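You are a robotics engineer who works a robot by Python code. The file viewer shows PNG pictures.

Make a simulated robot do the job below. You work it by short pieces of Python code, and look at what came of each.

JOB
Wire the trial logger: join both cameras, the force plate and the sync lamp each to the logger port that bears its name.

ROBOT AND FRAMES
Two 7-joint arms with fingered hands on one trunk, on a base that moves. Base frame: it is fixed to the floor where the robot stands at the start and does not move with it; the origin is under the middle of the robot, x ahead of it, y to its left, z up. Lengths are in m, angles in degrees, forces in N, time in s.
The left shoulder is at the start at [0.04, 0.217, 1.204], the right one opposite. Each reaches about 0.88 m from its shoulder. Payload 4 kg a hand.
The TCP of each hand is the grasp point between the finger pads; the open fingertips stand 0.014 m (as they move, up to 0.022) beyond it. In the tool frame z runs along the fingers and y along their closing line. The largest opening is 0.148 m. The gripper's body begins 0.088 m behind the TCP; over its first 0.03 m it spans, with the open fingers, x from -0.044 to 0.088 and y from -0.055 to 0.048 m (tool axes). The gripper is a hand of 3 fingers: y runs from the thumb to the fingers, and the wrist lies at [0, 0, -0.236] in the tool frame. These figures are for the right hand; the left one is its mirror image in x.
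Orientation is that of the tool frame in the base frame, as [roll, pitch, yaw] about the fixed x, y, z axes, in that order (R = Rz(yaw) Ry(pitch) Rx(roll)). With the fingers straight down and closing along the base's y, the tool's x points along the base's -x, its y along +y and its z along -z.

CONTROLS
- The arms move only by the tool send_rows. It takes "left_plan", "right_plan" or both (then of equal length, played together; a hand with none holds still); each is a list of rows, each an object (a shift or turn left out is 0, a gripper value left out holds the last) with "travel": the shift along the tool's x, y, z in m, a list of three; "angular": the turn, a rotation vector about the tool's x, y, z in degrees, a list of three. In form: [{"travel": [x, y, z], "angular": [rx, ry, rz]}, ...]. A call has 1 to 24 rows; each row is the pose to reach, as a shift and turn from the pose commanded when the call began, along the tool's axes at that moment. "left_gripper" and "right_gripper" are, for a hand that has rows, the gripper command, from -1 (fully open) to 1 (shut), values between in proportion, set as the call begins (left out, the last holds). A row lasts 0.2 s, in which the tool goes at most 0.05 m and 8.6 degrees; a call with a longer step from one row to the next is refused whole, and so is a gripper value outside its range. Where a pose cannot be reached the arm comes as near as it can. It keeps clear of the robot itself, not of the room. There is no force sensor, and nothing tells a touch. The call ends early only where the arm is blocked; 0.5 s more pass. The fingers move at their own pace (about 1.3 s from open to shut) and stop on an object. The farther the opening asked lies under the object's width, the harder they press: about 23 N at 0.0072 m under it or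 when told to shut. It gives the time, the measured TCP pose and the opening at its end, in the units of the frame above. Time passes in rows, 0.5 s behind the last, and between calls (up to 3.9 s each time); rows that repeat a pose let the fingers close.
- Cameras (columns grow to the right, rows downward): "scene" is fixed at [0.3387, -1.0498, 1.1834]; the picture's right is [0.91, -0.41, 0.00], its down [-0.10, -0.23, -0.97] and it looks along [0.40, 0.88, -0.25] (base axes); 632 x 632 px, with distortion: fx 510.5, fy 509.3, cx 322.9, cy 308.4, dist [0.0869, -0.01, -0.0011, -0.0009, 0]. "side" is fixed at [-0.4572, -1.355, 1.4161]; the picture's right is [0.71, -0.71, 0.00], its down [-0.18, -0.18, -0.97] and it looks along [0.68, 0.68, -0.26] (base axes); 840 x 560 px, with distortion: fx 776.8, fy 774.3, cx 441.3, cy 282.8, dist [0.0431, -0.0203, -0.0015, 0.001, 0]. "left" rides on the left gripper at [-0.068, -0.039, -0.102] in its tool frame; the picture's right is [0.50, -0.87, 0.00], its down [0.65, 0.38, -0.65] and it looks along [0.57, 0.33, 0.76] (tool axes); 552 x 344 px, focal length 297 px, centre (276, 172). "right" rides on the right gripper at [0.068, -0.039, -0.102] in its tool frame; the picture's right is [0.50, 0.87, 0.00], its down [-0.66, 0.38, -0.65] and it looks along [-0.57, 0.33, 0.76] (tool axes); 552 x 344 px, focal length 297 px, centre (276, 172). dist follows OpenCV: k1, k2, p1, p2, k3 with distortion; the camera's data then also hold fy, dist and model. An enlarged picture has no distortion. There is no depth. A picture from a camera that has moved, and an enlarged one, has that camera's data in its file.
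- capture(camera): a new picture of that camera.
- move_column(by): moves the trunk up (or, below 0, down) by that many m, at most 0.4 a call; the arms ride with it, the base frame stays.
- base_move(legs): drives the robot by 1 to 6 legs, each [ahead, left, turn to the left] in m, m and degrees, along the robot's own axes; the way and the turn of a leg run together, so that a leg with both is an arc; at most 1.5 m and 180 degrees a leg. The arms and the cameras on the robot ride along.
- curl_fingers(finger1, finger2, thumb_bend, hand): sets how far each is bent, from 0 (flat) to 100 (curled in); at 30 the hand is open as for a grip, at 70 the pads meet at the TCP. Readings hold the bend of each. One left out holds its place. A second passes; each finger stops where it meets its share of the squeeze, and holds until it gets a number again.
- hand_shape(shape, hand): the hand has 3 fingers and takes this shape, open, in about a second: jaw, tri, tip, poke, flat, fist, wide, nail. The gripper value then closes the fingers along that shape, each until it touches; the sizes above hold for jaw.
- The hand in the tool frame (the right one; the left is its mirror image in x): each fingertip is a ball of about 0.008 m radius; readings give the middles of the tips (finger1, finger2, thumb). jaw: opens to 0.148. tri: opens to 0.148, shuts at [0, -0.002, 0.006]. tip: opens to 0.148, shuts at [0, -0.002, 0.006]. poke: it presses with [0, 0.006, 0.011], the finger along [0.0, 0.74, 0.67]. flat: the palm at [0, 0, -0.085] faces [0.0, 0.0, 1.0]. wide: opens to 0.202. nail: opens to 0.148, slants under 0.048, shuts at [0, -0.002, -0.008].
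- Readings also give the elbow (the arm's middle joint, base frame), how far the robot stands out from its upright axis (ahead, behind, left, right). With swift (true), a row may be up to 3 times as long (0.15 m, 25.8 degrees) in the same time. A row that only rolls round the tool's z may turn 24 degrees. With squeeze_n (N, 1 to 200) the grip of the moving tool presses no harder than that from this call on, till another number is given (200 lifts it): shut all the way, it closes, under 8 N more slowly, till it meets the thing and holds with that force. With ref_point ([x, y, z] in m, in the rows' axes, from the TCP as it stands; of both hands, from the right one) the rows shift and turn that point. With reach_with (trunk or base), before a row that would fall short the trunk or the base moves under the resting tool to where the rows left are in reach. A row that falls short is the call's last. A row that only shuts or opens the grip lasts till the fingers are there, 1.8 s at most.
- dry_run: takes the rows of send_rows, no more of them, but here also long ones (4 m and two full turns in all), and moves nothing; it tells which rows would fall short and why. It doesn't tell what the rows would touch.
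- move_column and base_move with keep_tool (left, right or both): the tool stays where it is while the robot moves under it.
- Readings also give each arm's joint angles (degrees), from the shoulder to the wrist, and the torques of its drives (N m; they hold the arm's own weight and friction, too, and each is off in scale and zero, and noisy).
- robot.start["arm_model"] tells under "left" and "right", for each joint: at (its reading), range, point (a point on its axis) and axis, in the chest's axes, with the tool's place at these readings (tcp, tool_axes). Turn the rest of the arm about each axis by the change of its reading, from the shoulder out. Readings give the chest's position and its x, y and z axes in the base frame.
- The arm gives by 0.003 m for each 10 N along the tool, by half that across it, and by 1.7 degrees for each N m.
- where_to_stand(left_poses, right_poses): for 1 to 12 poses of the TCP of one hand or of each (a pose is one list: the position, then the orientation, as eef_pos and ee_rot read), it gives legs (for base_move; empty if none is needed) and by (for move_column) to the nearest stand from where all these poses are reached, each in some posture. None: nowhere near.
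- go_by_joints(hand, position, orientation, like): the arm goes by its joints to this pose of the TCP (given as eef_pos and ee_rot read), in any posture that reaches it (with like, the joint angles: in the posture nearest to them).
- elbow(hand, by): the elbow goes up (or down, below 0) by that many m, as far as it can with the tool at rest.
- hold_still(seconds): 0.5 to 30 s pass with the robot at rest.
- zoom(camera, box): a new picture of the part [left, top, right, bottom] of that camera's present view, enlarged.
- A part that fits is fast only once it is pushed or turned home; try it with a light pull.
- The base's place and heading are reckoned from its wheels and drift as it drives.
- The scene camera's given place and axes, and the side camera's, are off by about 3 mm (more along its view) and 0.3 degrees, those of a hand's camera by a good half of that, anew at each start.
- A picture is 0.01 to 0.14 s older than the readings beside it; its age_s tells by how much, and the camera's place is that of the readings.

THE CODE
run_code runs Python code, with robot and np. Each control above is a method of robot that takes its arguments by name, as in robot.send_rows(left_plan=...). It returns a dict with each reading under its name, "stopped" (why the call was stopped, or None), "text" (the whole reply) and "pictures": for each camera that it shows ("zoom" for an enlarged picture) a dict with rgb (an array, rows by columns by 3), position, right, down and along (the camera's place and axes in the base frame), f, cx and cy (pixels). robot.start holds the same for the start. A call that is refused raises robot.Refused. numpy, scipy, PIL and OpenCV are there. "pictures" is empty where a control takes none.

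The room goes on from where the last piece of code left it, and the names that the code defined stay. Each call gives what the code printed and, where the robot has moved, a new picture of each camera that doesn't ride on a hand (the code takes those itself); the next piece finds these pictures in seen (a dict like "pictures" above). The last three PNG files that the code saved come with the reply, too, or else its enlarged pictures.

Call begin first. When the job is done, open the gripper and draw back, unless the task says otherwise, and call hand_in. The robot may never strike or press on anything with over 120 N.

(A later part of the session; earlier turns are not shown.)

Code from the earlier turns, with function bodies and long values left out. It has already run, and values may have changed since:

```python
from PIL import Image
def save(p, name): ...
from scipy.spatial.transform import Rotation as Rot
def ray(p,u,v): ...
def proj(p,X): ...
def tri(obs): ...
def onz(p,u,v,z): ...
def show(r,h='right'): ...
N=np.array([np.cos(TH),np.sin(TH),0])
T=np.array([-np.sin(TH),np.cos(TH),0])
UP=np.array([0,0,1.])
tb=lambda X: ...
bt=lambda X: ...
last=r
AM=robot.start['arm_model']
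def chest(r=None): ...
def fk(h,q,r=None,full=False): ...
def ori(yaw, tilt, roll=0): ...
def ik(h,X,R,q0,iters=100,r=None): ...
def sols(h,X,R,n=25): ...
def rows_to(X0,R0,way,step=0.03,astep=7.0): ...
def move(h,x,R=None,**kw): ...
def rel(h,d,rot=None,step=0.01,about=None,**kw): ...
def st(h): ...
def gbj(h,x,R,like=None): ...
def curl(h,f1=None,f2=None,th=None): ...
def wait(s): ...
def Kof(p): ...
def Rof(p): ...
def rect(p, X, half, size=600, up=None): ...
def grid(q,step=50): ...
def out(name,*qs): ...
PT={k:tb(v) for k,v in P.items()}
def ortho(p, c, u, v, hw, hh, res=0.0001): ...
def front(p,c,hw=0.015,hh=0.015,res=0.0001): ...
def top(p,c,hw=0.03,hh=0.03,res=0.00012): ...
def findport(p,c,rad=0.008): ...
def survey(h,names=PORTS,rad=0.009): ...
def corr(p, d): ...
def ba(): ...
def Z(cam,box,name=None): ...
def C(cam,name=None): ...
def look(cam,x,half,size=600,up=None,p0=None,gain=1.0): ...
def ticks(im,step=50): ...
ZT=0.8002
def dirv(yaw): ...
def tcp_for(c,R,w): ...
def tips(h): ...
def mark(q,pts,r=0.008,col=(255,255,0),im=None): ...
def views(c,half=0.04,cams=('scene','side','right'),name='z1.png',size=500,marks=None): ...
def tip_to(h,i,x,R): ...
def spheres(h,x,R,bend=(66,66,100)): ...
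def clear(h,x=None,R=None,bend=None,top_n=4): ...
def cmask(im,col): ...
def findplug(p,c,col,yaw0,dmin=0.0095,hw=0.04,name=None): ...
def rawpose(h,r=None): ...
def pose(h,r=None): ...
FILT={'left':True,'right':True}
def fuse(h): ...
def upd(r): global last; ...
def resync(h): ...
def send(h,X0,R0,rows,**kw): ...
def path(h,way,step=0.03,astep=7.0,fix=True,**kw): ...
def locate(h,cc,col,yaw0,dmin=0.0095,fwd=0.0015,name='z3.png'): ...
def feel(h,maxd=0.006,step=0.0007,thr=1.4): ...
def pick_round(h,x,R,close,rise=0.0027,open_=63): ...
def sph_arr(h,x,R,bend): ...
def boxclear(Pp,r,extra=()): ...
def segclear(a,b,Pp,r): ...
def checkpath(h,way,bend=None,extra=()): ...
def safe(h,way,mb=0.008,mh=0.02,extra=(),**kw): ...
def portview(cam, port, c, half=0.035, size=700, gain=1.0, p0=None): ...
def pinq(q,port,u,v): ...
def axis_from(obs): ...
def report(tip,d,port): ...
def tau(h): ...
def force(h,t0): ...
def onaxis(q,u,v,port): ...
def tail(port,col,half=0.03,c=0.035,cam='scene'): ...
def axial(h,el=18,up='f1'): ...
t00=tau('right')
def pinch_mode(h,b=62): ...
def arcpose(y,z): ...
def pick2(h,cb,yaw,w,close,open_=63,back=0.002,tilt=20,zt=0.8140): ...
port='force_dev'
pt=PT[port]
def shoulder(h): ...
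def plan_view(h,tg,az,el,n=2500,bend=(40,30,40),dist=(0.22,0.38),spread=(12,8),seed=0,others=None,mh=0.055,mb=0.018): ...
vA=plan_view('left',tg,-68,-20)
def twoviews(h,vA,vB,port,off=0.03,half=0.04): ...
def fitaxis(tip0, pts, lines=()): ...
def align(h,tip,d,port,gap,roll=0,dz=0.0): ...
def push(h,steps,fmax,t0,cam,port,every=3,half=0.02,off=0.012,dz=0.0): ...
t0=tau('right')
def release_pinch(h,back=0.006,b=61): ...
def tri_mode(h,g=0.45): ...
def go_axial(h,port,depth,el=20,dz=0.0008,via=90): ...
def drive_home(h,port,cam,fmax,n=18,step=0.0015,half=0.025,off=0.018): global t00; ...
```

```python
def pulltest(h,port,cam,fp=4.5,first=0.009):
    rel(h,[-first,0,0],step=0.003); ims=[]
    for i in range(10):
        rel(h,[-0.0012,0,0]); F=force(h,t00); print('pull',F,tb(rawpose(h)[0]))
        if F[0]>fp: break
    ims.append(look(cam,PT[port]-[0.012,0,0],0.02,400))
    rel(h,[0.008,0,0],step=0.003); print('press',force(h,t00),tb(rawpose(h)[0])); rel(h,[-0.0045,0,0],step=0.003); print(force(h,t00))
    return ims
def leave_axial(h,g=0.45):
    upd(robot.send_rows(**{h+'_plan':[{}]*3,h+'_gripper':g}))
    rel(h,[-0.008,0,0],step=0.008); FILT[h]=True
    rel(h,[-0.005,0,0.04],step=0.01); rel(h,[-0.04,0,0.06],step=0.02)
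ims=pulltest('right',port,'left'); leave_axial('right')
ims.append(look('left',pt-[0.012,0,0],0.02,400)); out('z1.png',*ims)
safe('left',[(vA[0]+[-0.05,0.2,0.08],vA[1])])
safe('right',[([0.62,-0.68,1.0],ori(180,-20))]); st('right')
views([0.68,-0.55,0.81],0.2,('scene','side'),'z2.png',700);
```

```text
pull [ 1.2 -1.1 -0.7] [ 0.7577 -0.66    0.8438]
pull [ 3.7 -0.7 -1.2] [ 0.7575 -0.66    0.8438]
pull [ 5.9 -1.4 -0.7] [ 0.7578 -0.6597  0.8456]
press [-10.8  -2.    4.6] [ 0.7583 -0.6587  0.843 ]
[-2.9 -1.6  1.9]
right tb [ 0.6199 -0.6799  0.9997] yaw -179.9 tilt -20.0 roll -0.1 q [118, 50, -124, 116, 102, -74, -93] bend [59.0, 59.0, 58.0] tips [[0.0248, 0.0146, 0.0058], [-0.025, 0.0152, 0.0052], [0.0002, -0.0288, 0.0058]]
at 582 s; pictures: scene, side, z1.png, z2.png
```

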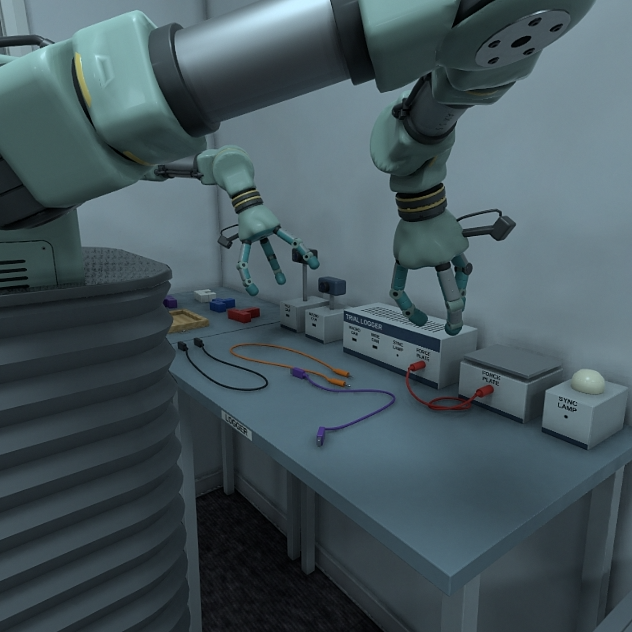

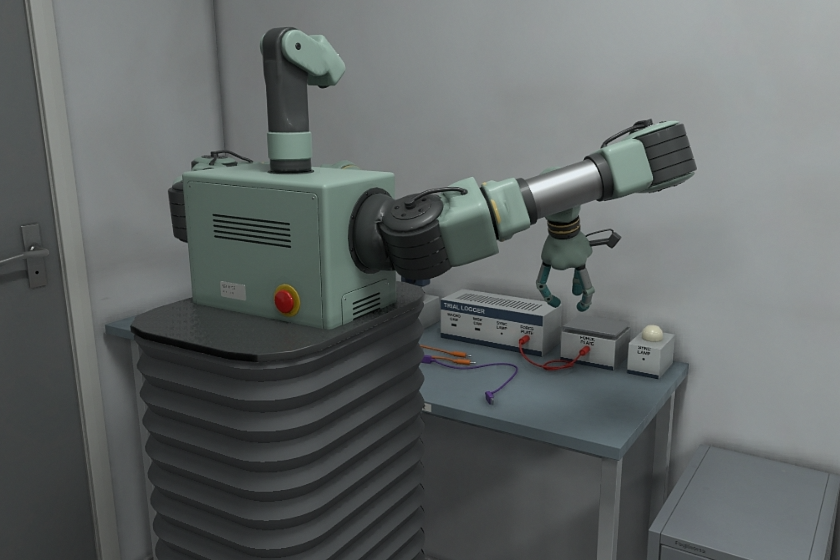

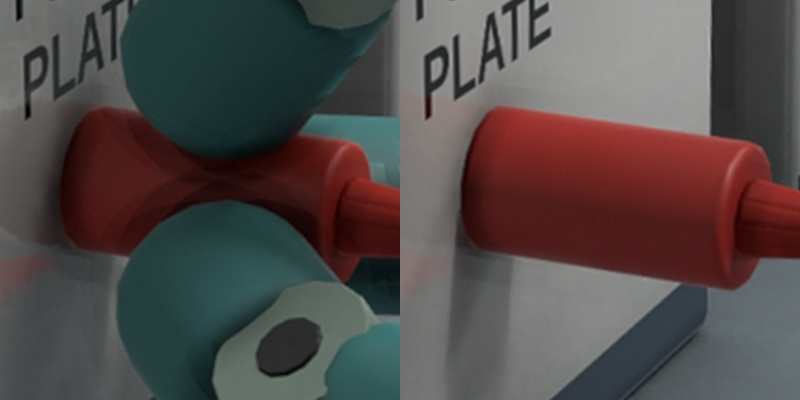

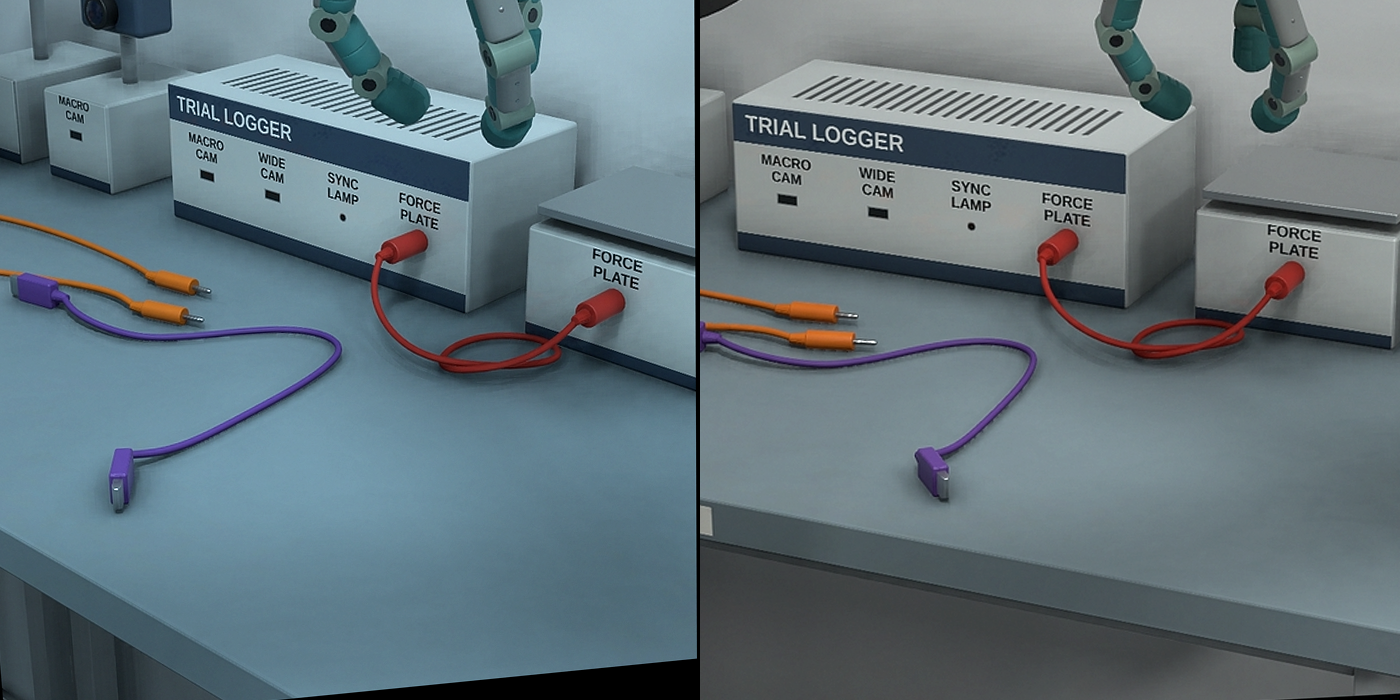

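```python
safe('right',[([0.60,-0.72,1.02],ori(120,0))])
pinch_mode('left')
def orev(yaw,tilt=35): return ori(yaw+180,-tilt)
yaw=-70; cb=np.array([0.687,-0.393,ZT+0.0055]); R=orev(yaw)
x=tcp_for(cb+[0,0,0.0045],R,0.0075); print(x,clear('left',x,R,top_n=8))
safe('left',[([0.64,-0.28,0.98],ori(160,-10)),(x+[-0.01,0,0.09],R),(x+[0,0,0.045],R)]); st('left')
C('left','z1.png')
cb,yaw=locate('left',cb,'orange',yaw)
```

```text
[ 0.6877 -0.395   0.819 ] [(('f10', 'table'), np.float64(-1.6)), (('f20', 'table'), np.float64(-1.6)), (('f11', 'table'), np.float64(6.0)), (('f21', 'table'), np.float64(6.0)), (('f12', 'table'), np.float64(23.2)), (('f22', 'table'), np.float64(23.2)), (('cam', 'logger'), np.float64(24.8)), (('th0', 'table'), np.float64(25.7))]
left tb [ 0.6884 -0.3953  0.8638] yaw 110.0 tilt -35.1 roll 0.0 q [81, 27, -102, 84, -98, 45, -29] bend [62.0, 62.0, 100.0] tips [[-0.02, 0.0121, 0.0058], [0.0205, 0.0113, 0.0056], [-0.0005, 0.0279, -0.0383]]
plug [ 0.6529 -0.4261  0.8057] yaw -75.0 width 13.6 len 18.1
at 598 s; pictures: scene, side, z1.png, z3.png
```

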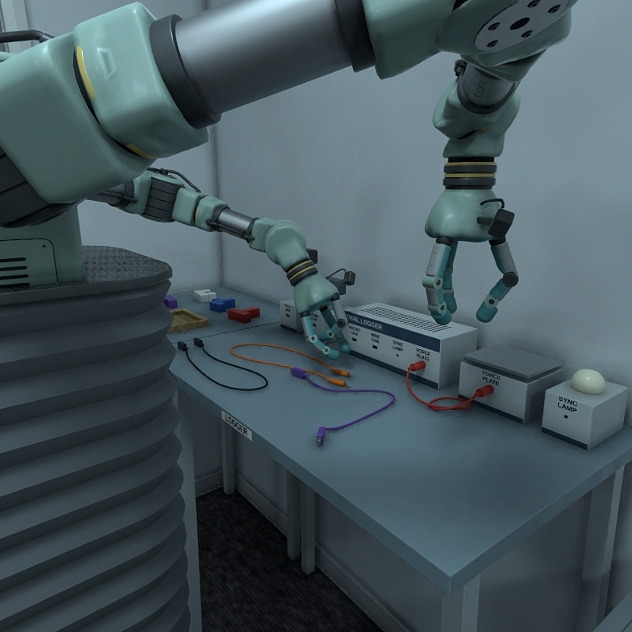

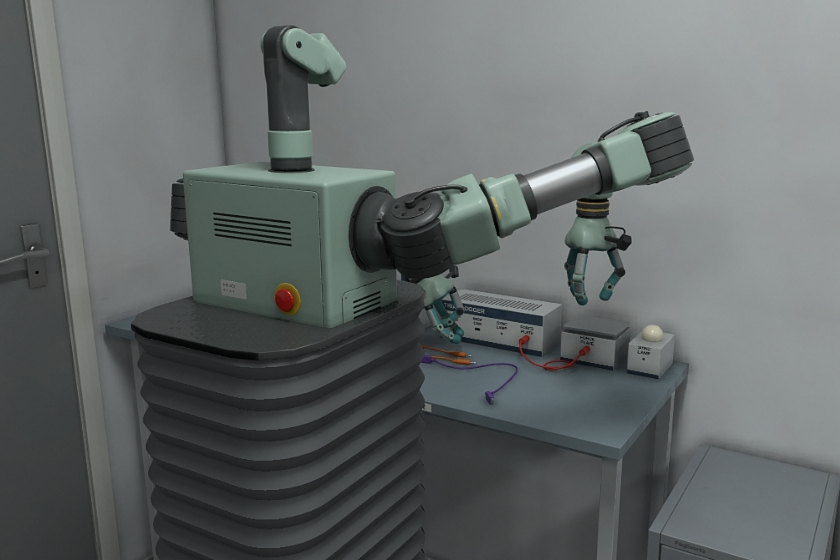

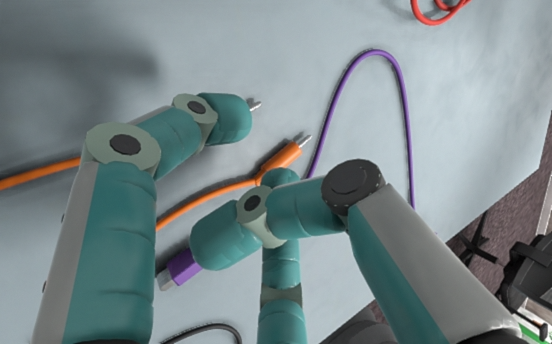

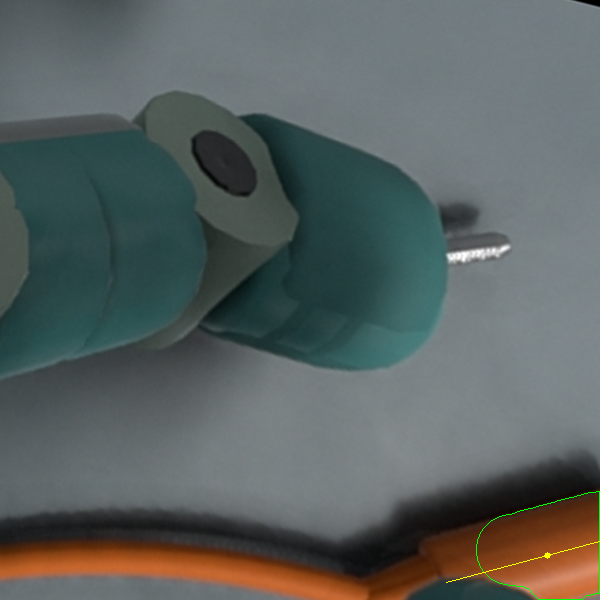

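```python
rel('left',-0.032*dirv(-70)+[0,0,0.0],step=0.015)
cb,yaw=locate('left',[0.687,-0.394,ZT+0.0055],'orange',-75)
```

```text
plug [ 0.6891 -0.3934  0.8057] yaw -81.5 width 11.6 len 29.8
at 599 s; pictures: scene, side, z3.png
```

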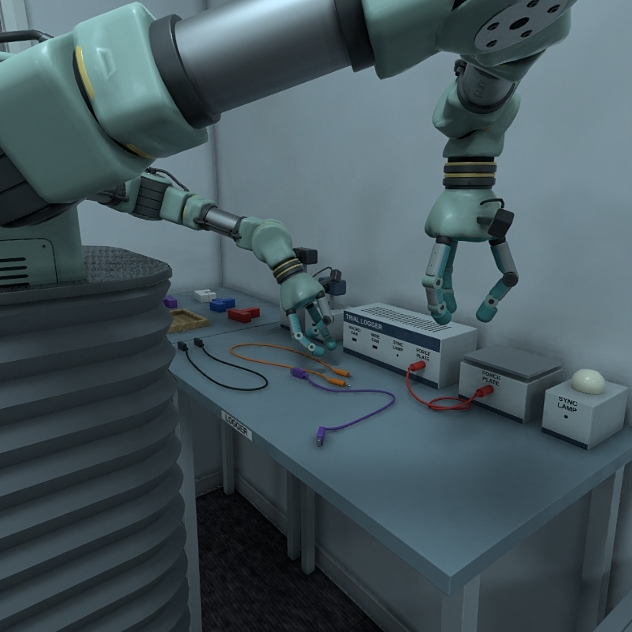

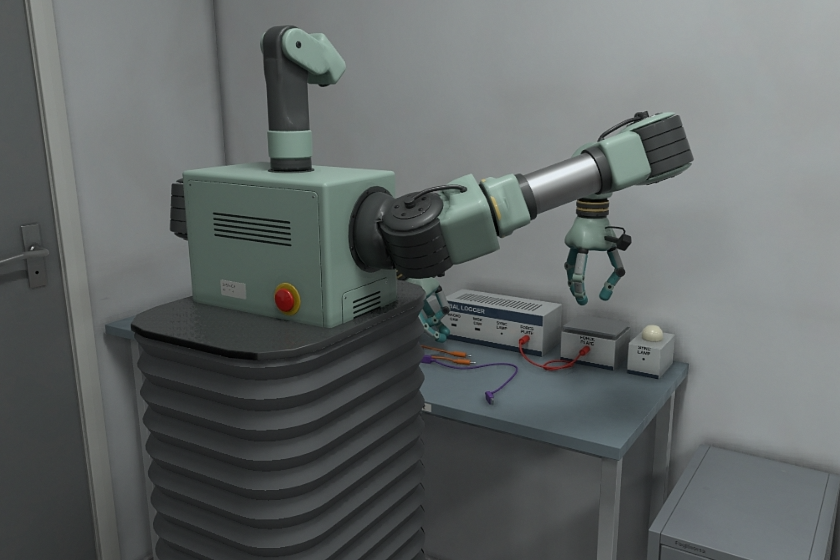

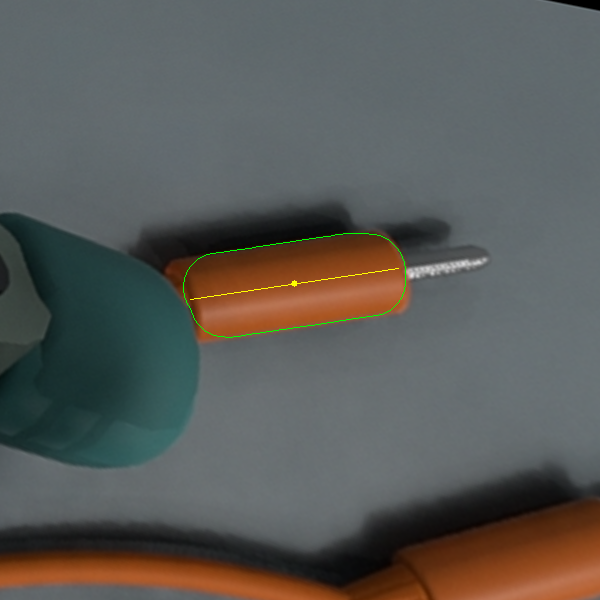

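```python
cb=np.array([0.6891,-0.3938,ZT+0.0055]); R=orev(yaw); c=cb-0.002*dirv(yaw); c[2]=ZT+0.0150; x=tcp_for(c,R,0.0075)
curl('left',64.5,64.5)
move('left',x+[0,0,0.016],R,step=0.01); move('left',x+[0,0,0.003],R,step=0.004); move('left',x,R,step=0.004)
feel('left',maxd=0.008); print(tips('left')[:2])
out('z1.png',look('scene',cb,0.025,400,gain=1.4),look('side',cb,0.025,400,gain=1.4),look('left',cb,0.025,400))
```

```text
feel True [22.5 23.  22.6 22.7 23.4 22.7 22.3 21.4] 21.19 z 0.8183
[[ 0.7047 -0.3875  0.8088]
 [ 0.6729 -0.392   0.808 ]]
at 607 s; pictures: scene, side, z1.png
```

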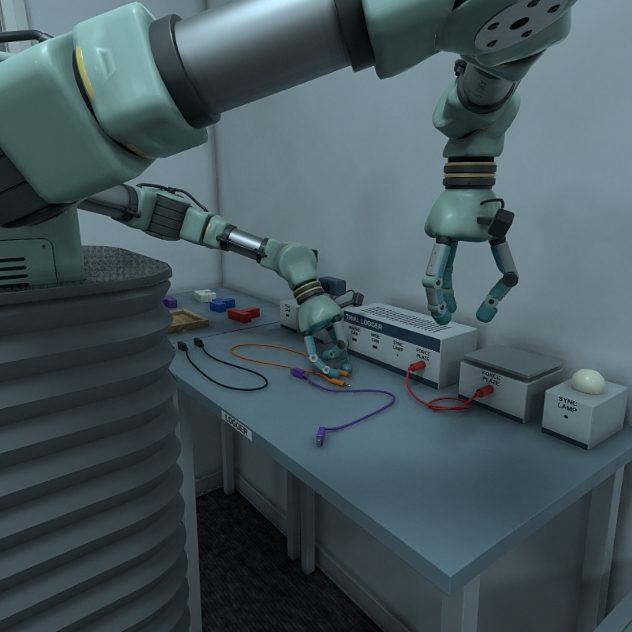

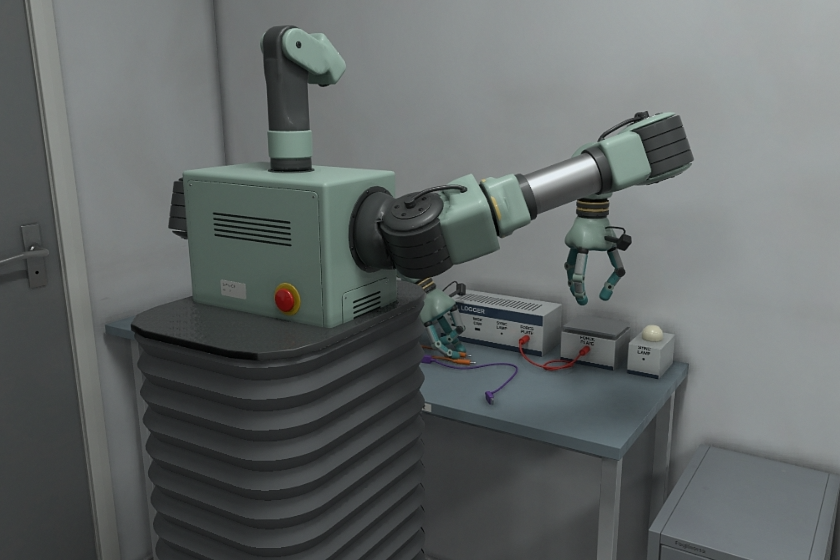

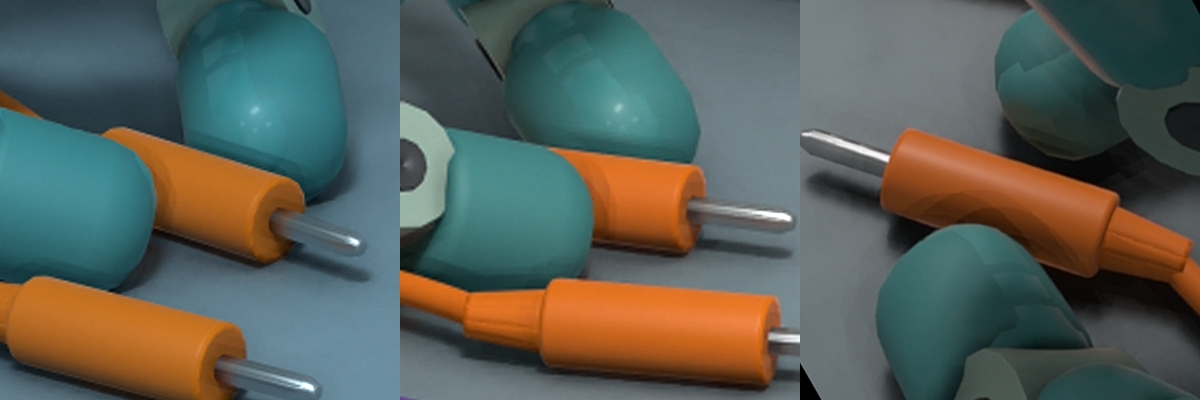

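```python
rel('left',[0,0,0.0006]); t_=tau('left')
curl('left',70,70); wait(1.0); print(last['left_bend'],last['left_fingertips'][:2],force('left',t_),tb(rawpose('left')[0]))
out('z1.png',look('scene',cb,0.025,400,gain=1.4),look('side',cb,0.025,400,gain=1.4),look('left',cb,0.025,400))
for i in range(2):
    rel('left',[0,0,0.006],step=0.003); print(last['left_bend'],last['left_fingertips'][:2])
FILT['left']=True
views(cb+[0,0,0.01],0.03,('scene','side','left'),'z2.png',400);
```

```text
[67.0, 67.0, 100.0] [[-0.0116, 0.0059, 0.0082], [0.0102, 0.0037, 0.0088]] [ 0.7  1.3 -2.4] [ 0.6891 -0.3932  0.8197]
[68.0, 69.0, 100.0] [[-0.0093, 0.0019, 0.0082], [0.0068, -0.0011, 0.0089]]
[69.0, 71.0, 100.0] [[-0.0072, 0.0007, 0.0088], [0.0054, -0.004, 0.009]]
at 612 s; pictures: scene, side, z1.png, z2.png
```

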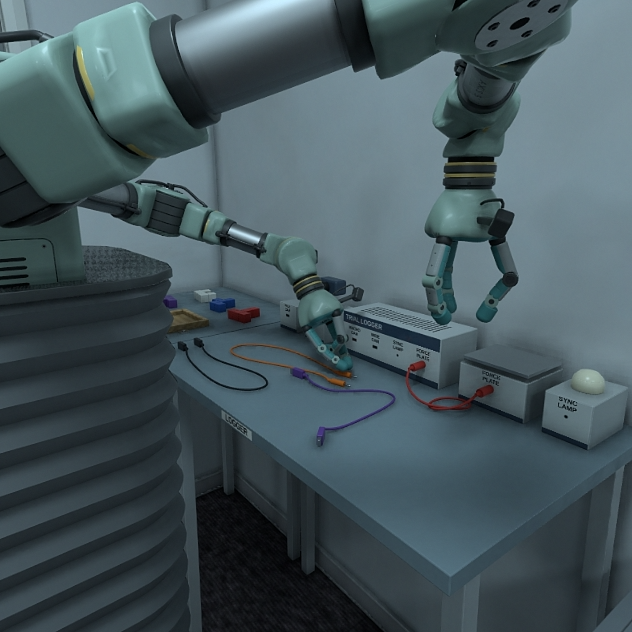

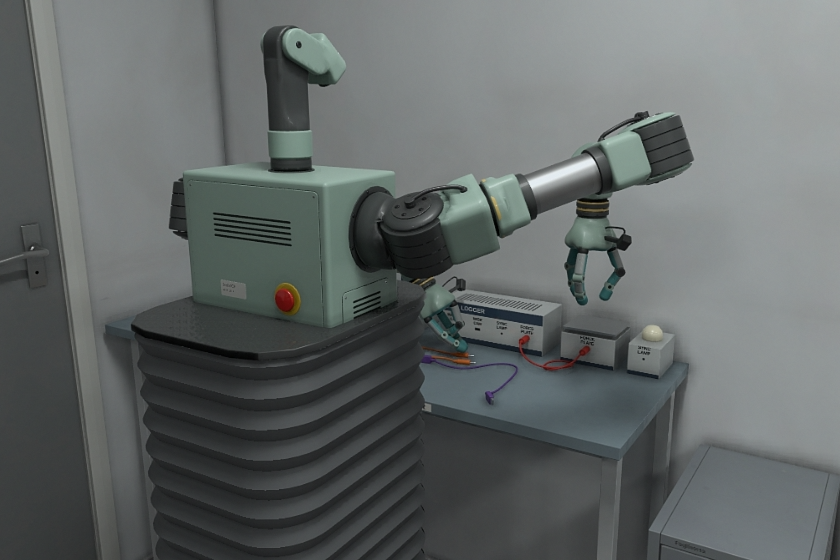

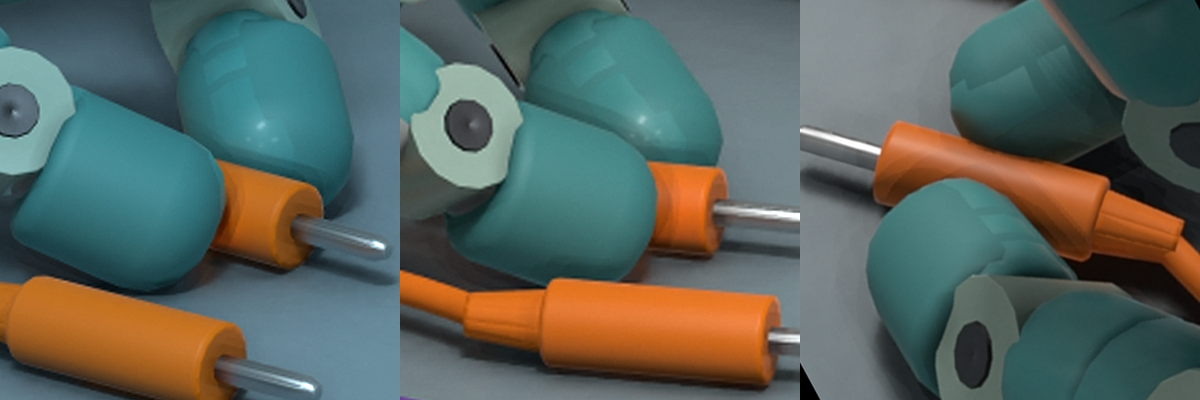

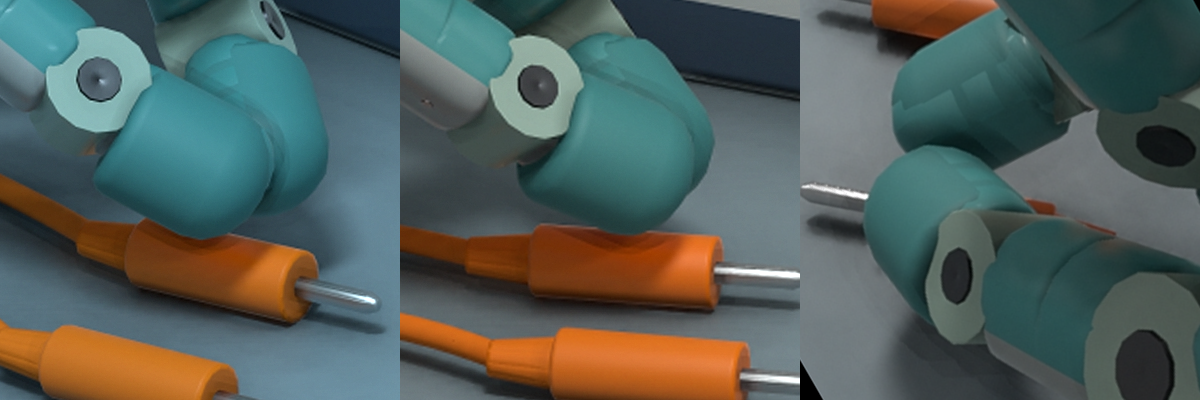

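```python
curl('left',62,62)
upd(robot.send_rows(left_plan=[{}],squeeze_n=8))
move('left',x+[0,0,0.04]-0.032*dirv(yaw),R)
cb,yaw=locate('left',[0.689,-0.396,ZT+0.0055],'orange',-81,fwd=0.0005)
R=orev(yaw); c=cb-0.002*dirv(yaw); c[2]=ZT+0.0150; x=tcp_for(c,R,0.0075)
curl('left',65.3,65.3)
move('left',x+[0,0,0.016],R,step=0.01); move('left',x,R,step=0.004); FILT['left']=False; t_=tau('left')
rel('left',[0,0,0.8163-x[2]],step=0.002); print(force('left',t_),tb(rawpose('left')[0]))
curl('left',70,70); wait(1.0); print(last['left_bend'],last['left_fingertips'][:2],force('left',t_),tb(rawpose('left')[0]))
out('z1.png',look('scene',cb,0.025,400,gain=1.4),look('side',cb,0.025,400,gain=1.4),look('left',cb,0.025,400))
for i in range(4):
    rel('left',[0,0,0.003],step=0.003); print(last['left_bend'],last['left_fingertips'][:2],force('left',t_))
FILT['left']=True
views(cb+[0,0,0.01],0.03,('scene','side','left'),'z2.png',400);
```

```text
plug [ 0.6892 -0.3976  0.8057] yaw -72.75 width 12.3 len 33.9
[-1.3  2.8  5.8] [ 0.6904 -0.3974  0.8184]
[67.0, 67.0, 100.0] [[-0.0121, 0.007, 0.0052], [0.0122, 0.007, 0.0065]] [-0.1  1.9  6. ] [ 0.6905 -0.3975  0.8185]
[66.0, 67.0, 100.0] [[-0.012, 0.0082, 0.007], [0.0116, 0.0089, 0.0064]] [-0.6  1.2  1.6]
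[66.0, 67.0, 100.0] [[-0.012, 0.0082, 0.007], [0.0108, 0.0097, 0.0067]] [0.2 0.4 0.1]
[67.0, 67.0, 100.0] [[-0.0106, 0.0079, 0.0065], [0.0079, 0.0103, 0.0071]] [-0.7  2.   1.8]
[67.0, 67.0, 100.0] [[-0.008, 0.0082, 0.008], [0.0071, 0.0118, 0.0078]] [ 0.1  1.1 -0.3]
at 628 s; pictures: scene, side, z3.png, z1.png, z2.png
```

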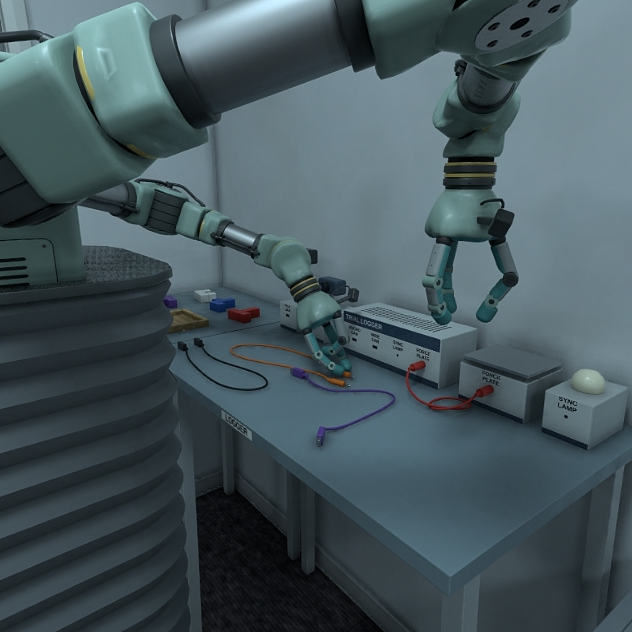

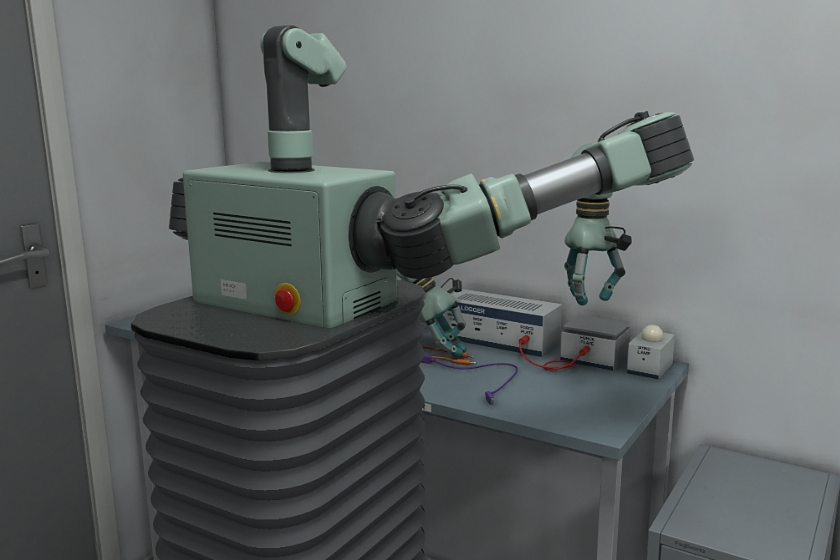

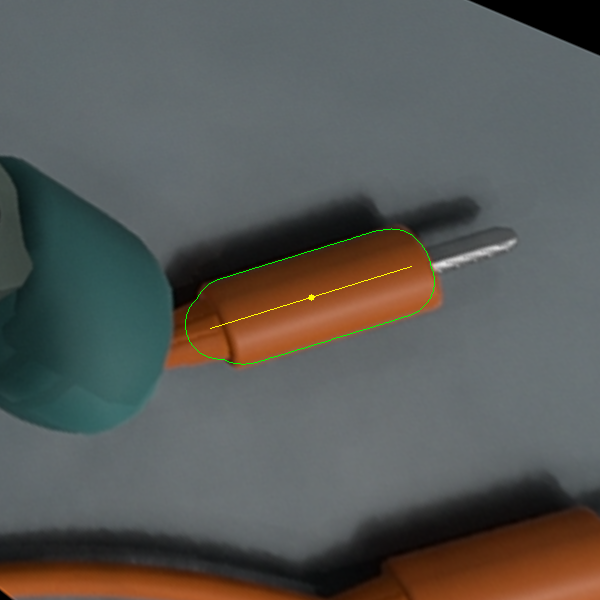

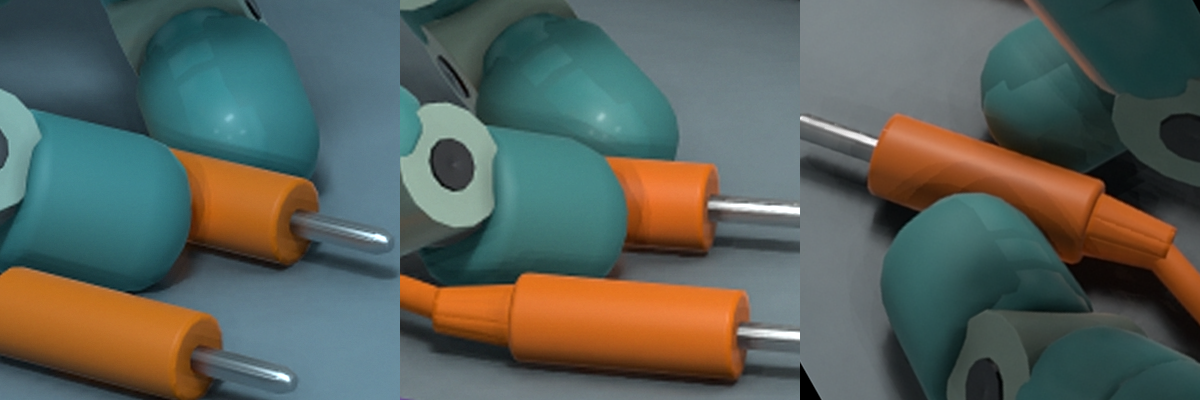

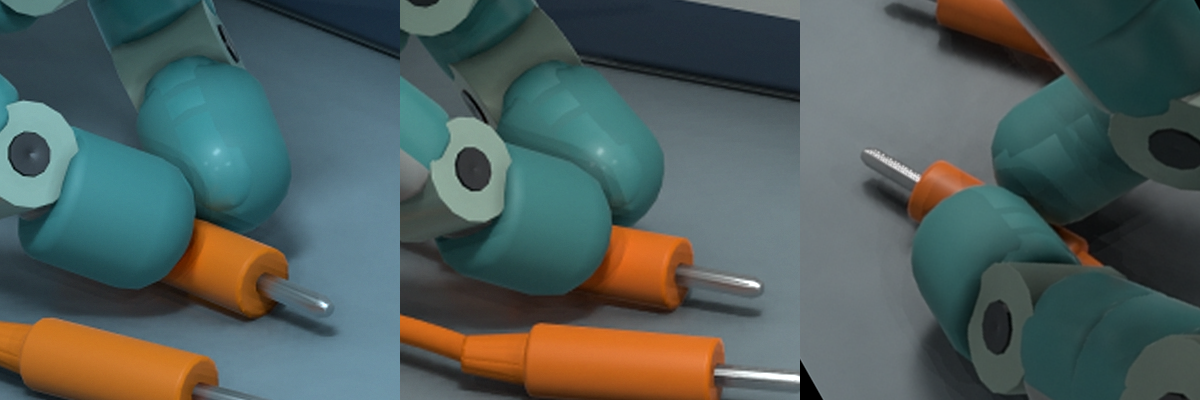

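```python
curl('left',60,60)
upd(robot.send_rows(left_plan=[{}],squeeze_n=200))
rel('left',[-0.01,0,0.06],step=0.02)
R=ori(105,-35)
safe('left',[([0.63,-0.30,0.90],R),([0.605,-0.275,0.865],R)]); st('left')
cc=np.array([0.62,-0.33,ZT+0.016])
b=look('left',cc,0.05,200); d=look('scene',cc,0.05,600,gain=1.4)
out('z1.png',ticks(top(b['raw'],cc,0.05,0.05,0.0001666667),60),d)
```

```text
left tb [ 0.6052 -0.2757  0.8652] yaw 105.1 tilt -34.9 roll 0.1 q [81, 48, -104, 103, -97, 45, -39] bend [60.0, 60.0, 99.0] tips [[-0.0229, 0.0142, 0.0059], [0.0224, 0.0132, 0.0055], [0.0006, 0.0286, -0.0397]]
at 634 s; pictures: scene, side, z1.png
```

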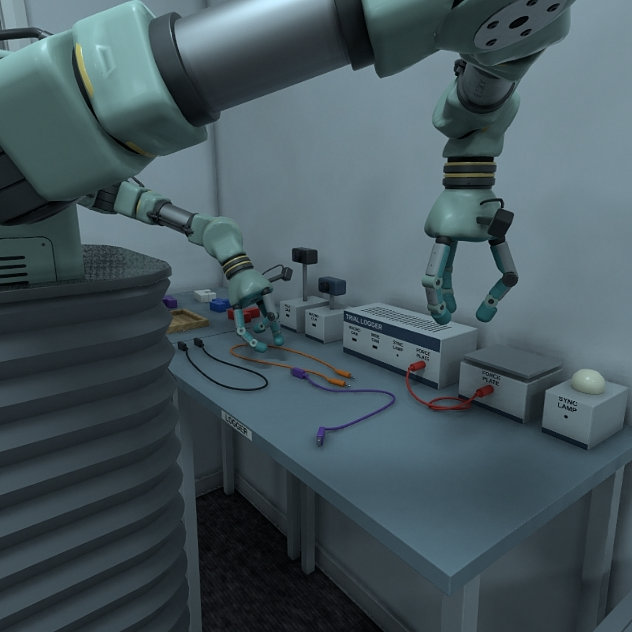

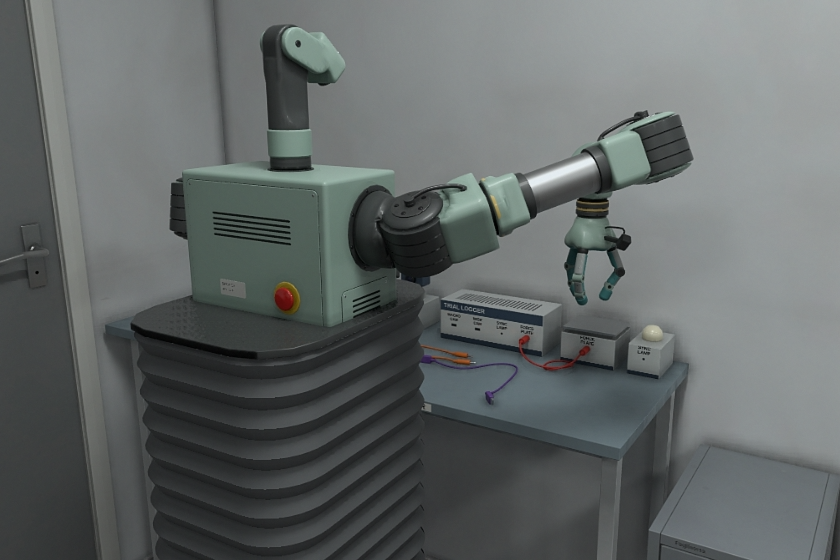

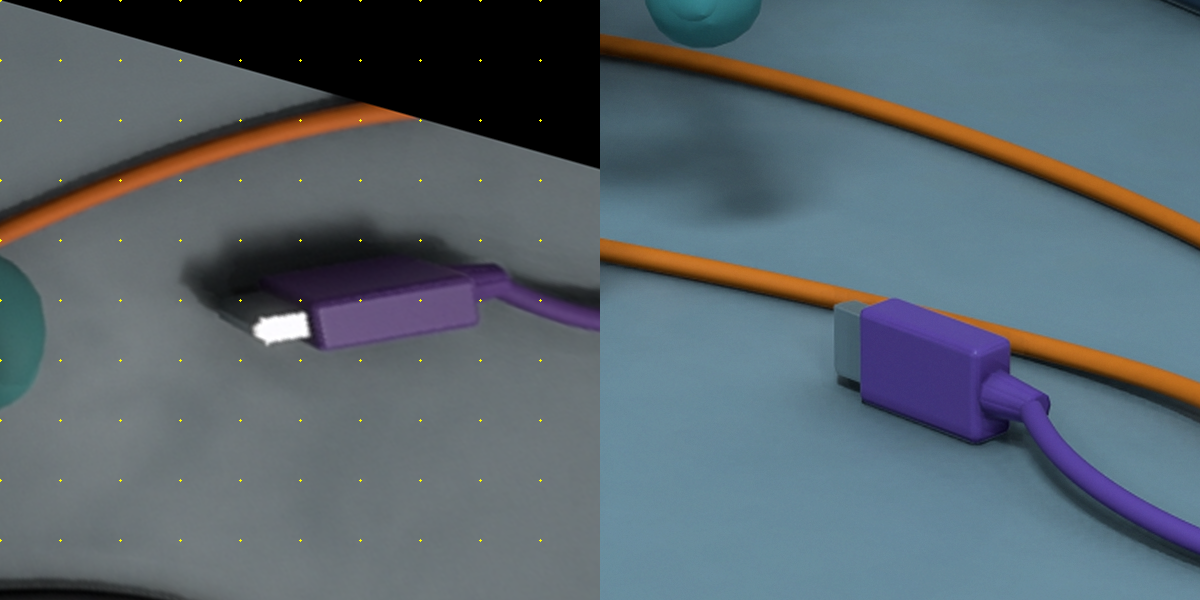

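```python
import inspect
Image.fromarray(np.asarray(C('scene')['rgb'])).save('a.png')
Image.fromarray(np.asarray(C('side')['rgb'])).save('b.png')
Image.fromarray(np.asarray(C('left')['rgb'])).save('c.png')
```

```text
at 634 s; pictures: a.png, b.png, c.png
```

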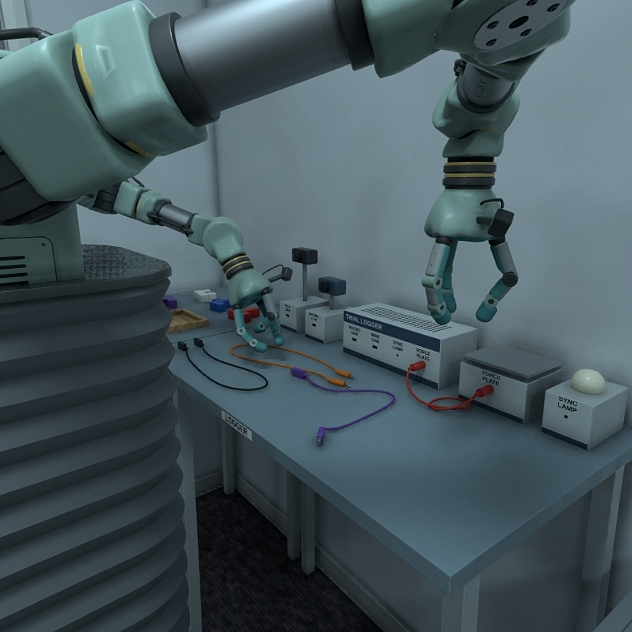

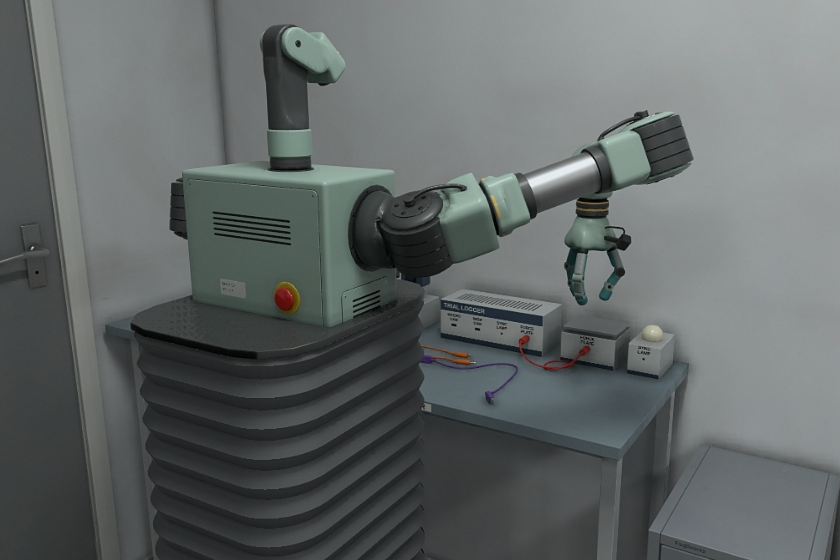

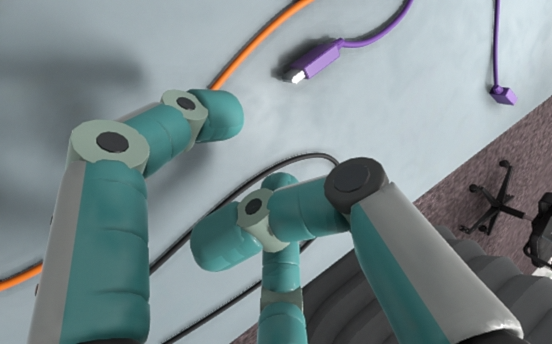

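```python
qs=views(np.array([0.618,-0.346,0.808]),0.03,cams=('scene','side','left'))
qs=views(np.array([0.50,-0.58,0.808]),0.03,cams=('scene','side','left'),name='z2.png')
```

```text
at 634 s; pictures: z1.png, z2.png
```

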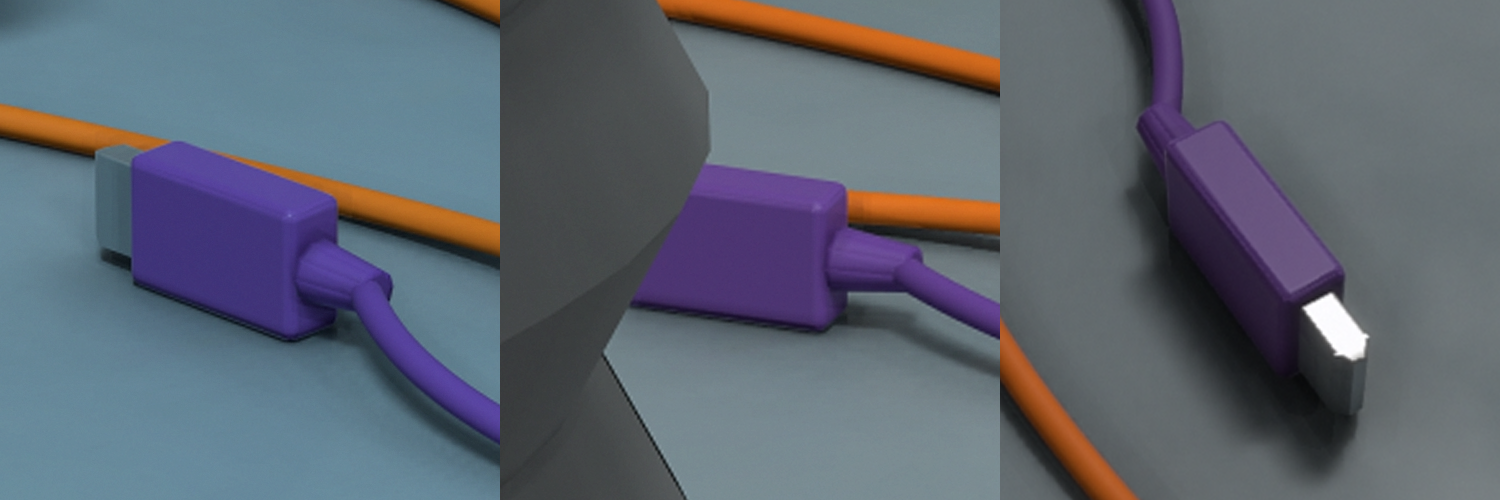

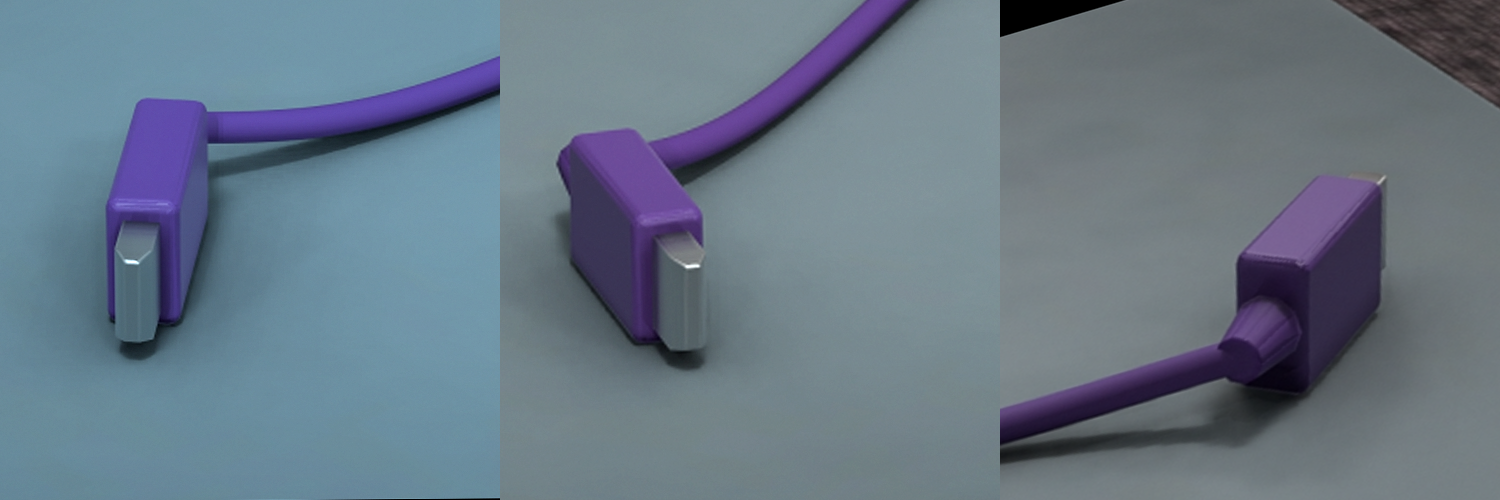

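```python
Bm=np.stack([N,T,UP],1)
def pframe(yaw,pitch=0,roll=0): return Bm@Rot.from_euler('xyz',[roll,-pitch,yaw],degrees=True).as_matrix()
def Mn(t): return Bm.T@ori(0,t)
def Mr(t): return Bm.T@ori(180,-t)
def track(h,q,way,step=0.03,astep=10):
    # follow a way by IK; returns end q, least joint margin, lowest elbow, largest joint step
    rg=np.array(AM[h]['range']); X0,R0=fk(h,q)[:2]; mg=999; el=9; js=0
    for X,R in rows_to(X0,R0,[(bt(x),R) for x,R in way],step,astep):
        q2,ok=ik(h,X,R,q,30)
        if not ok: return None,0,0,0
        js=max(js,np.abs(q2-q).max()); q=q2; mg=min(mg,np.minimum(q-rg[:,0],rg[:,1]-q).min())
        el=min(el,fk(h,q,None,True)[2][3][2])
    return q,mg,el,js
print(AM['left']['range'],AM['right']['range'])
st('left');st('right')
def handclear(h1,x1,R1,b1,h2,x2,R2,b2):
    P1,r1,n1=sph_arr(h1,x1,R1,b1); P2,r2,n2=sph_arr(h2,x2,R2,b2)
    D=np.linalg.norm(P1[:,None]-P2[None],axis=2)-r1[:,None]-r2[None]; i,j=np.unravel_index(D.argmin(),D.shape)
    return round(D.min(),4),n1[i],n2[j]
pf=np.array([0.60,-0.34,0.92])
for t1 in (-35,-20):
  for f1 in (0.0045,-0.004):
    for t2 in (35,55,70):
      for s in (1,-1):
        F1=pframe(90,0,0); F2=pframe(90,0,s*90); a=tb(F1[:,0])
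        R1=F1@Mn(t1); R2=F2@Mr(t2)
        x1=tcp_for(pf+a*f1,R1,0.0045); x2=tcp_for(pf-a*0.02,R2,0.016)
        print(t1,f1,t2,s,handclear('left',x1,R1,(68,68,100),'right',x2,R2,(58,58,100)),handclear('left',x1,R1,(62,62,100),'right',x2,R2,(64,64,100)))
```

```text
[[-66.0, 170.0], [-23.0, 147.0], [-147.0, 147.0], [2.0, 144.0], [-164.0, 164.0], [-164.0, 164.0], [-172.0, 172.0]] [[-66.0, 170.0], [-23.0, 147.0], [-147.0, 147.0], [2.0, 144.0], [-164.0, 164.0], [-164.0, 164.0], [-172.0, 172.0]]
left tb [ 0.6052 -0.2757  0.8652] yaw 105.1 tilt -34.9 roll 0.1 q [81, 48, -104, 103, -97, 45, -39] bend [60.0, 60.0, 99.0] tips [[-0.0229, 0.0142, 0.0059], [0.0224, 0.0132, 0.0055], [0.0006, 0.0286, -0.0397]]
right tb [ 0.5989 -0.7201  1.0196] yaw 119.9 tilt 0.1 roll 0.0 q [119, 48, -124, 100, 134, -91, -50] bend [59.0, 59.0, 58.0] tips [[0.0248, 0.0146, 0.0058], [-0.025, 0.0152, 0.0052], [0.0002, -0.0288, 0.0058]]
-35 0.0045 35 1 (np.float64(0.0181), 'th2', 'f20') (np.float64(0.0194), 'f20', 'f10')
-35 0.0045 35 -1 (np.float64(0.0181), 'th2', 'f10') (np.float64(0.0194), 'f10', 'f20')
-35 0.0045 55 1 (np.float64(0.0172), 'th2', 'f20') (np.float64(0.0193), 'f20', 'f10')
-35 0.0045 55 -1 (np.float64(0.0172), 'th2', 'f10') (np.float64(0.0193), 'f10', 'f20')
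-35 0.0045 70 1 (np.float64(0.0163), 'th2', 'f20') (np.float64(0.0193), 'f20', 'f10')
-35 0.0045 70 -1 (np.float64(0.0163), 'th2', 'f10') (np.float64(0.0193), 'f10', 'f20')
-35 -0.004 35 1 (np.float64(0.0119), 'th2', 'f20') (np.float64(0.0132), 'f20', 'f10')
-35 -0.004 35 -1 (np.float64(0.0119), 'th2', 'f10') (np.float64(0.0132), 'f10', 'f20')
-35 -0.004 55 1 (np.float64(0.0112), 'th2', 'f20') (np.float64(0.0132), 'f20', 'f10')
-35 -0.004 55 -1 (np.float64(0.0112), 'th2', 'f10') (np.float64(0.0132), 'f10', 'f20')
-35 -0.004 70 1 (np.float64(0.0104), 'th2', 'f20') (np.float64(0.0131), 'f20', 'f10')
-35 -0.004 70 -1 (np.float64(0.0104), 'th2', 'f10') (np.float64(0.0131), 'f10', 'f20')
-20 0.0045 35 1 (np.float64(0.008), 'th2', 'f20') (np.float64(0.0121), 'th2', 'f20')
-20 0.0045 35 -1 (np.float64(0.008), 'th2', 'f10') (np.float64(0.0121), 'th2', 'f10')
-20 0.0045 55 1 (np.float64(0.0073), 'th2', 'f20') (np.float64(0.0125), 'th2', 'f20')
-20 0.0045 55 -1 (np.float64(0.0073), 'th2', 'f10') (np.float64(0.0125), 'th2', 'f10')
-20 0.0045 70 1 (np.float64(0.0067), 'th2', 'f20') (np.float64(0.0126), 'th2', 'f20')
-20 0.0045 70 -1 (np.float64(0.0067), 'th2', 'f10') (np.float64(0.0126), 'th2', 'f10')
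-20 -0.004 35 1 (np.float64(0.0027), 'th2', 'f20') (np.float64(0.007), 'th2', 'f21')
-20 -0.004 35 -1 (np.float64(0.0027), 'th2', 'f10') (np.float64(0.007), 'th2', 'f11')
-20 -0.004 55 1 (np.float64(0.0026), 'th2', 'f20') (np.float64(0.0072), 'th2', 'f21')
-20 -0.004 55 -1 (np.float64(0.0026), 'th2', 'f10') (np.float64(0.0072), 'th2', 'f11')
-20 -0.004 70 1 (np.float64(0.0024), 'th2', 'f20') (np.float64(0.0072), 'th2', 'f21')
-20 -0.004 70 -1 (np.float64(0.0024), 'th2', 'f10') (np.float64(0.0072), 'th2', 'f11')
at 634 s; pictures: none, as the robot has not moved
```

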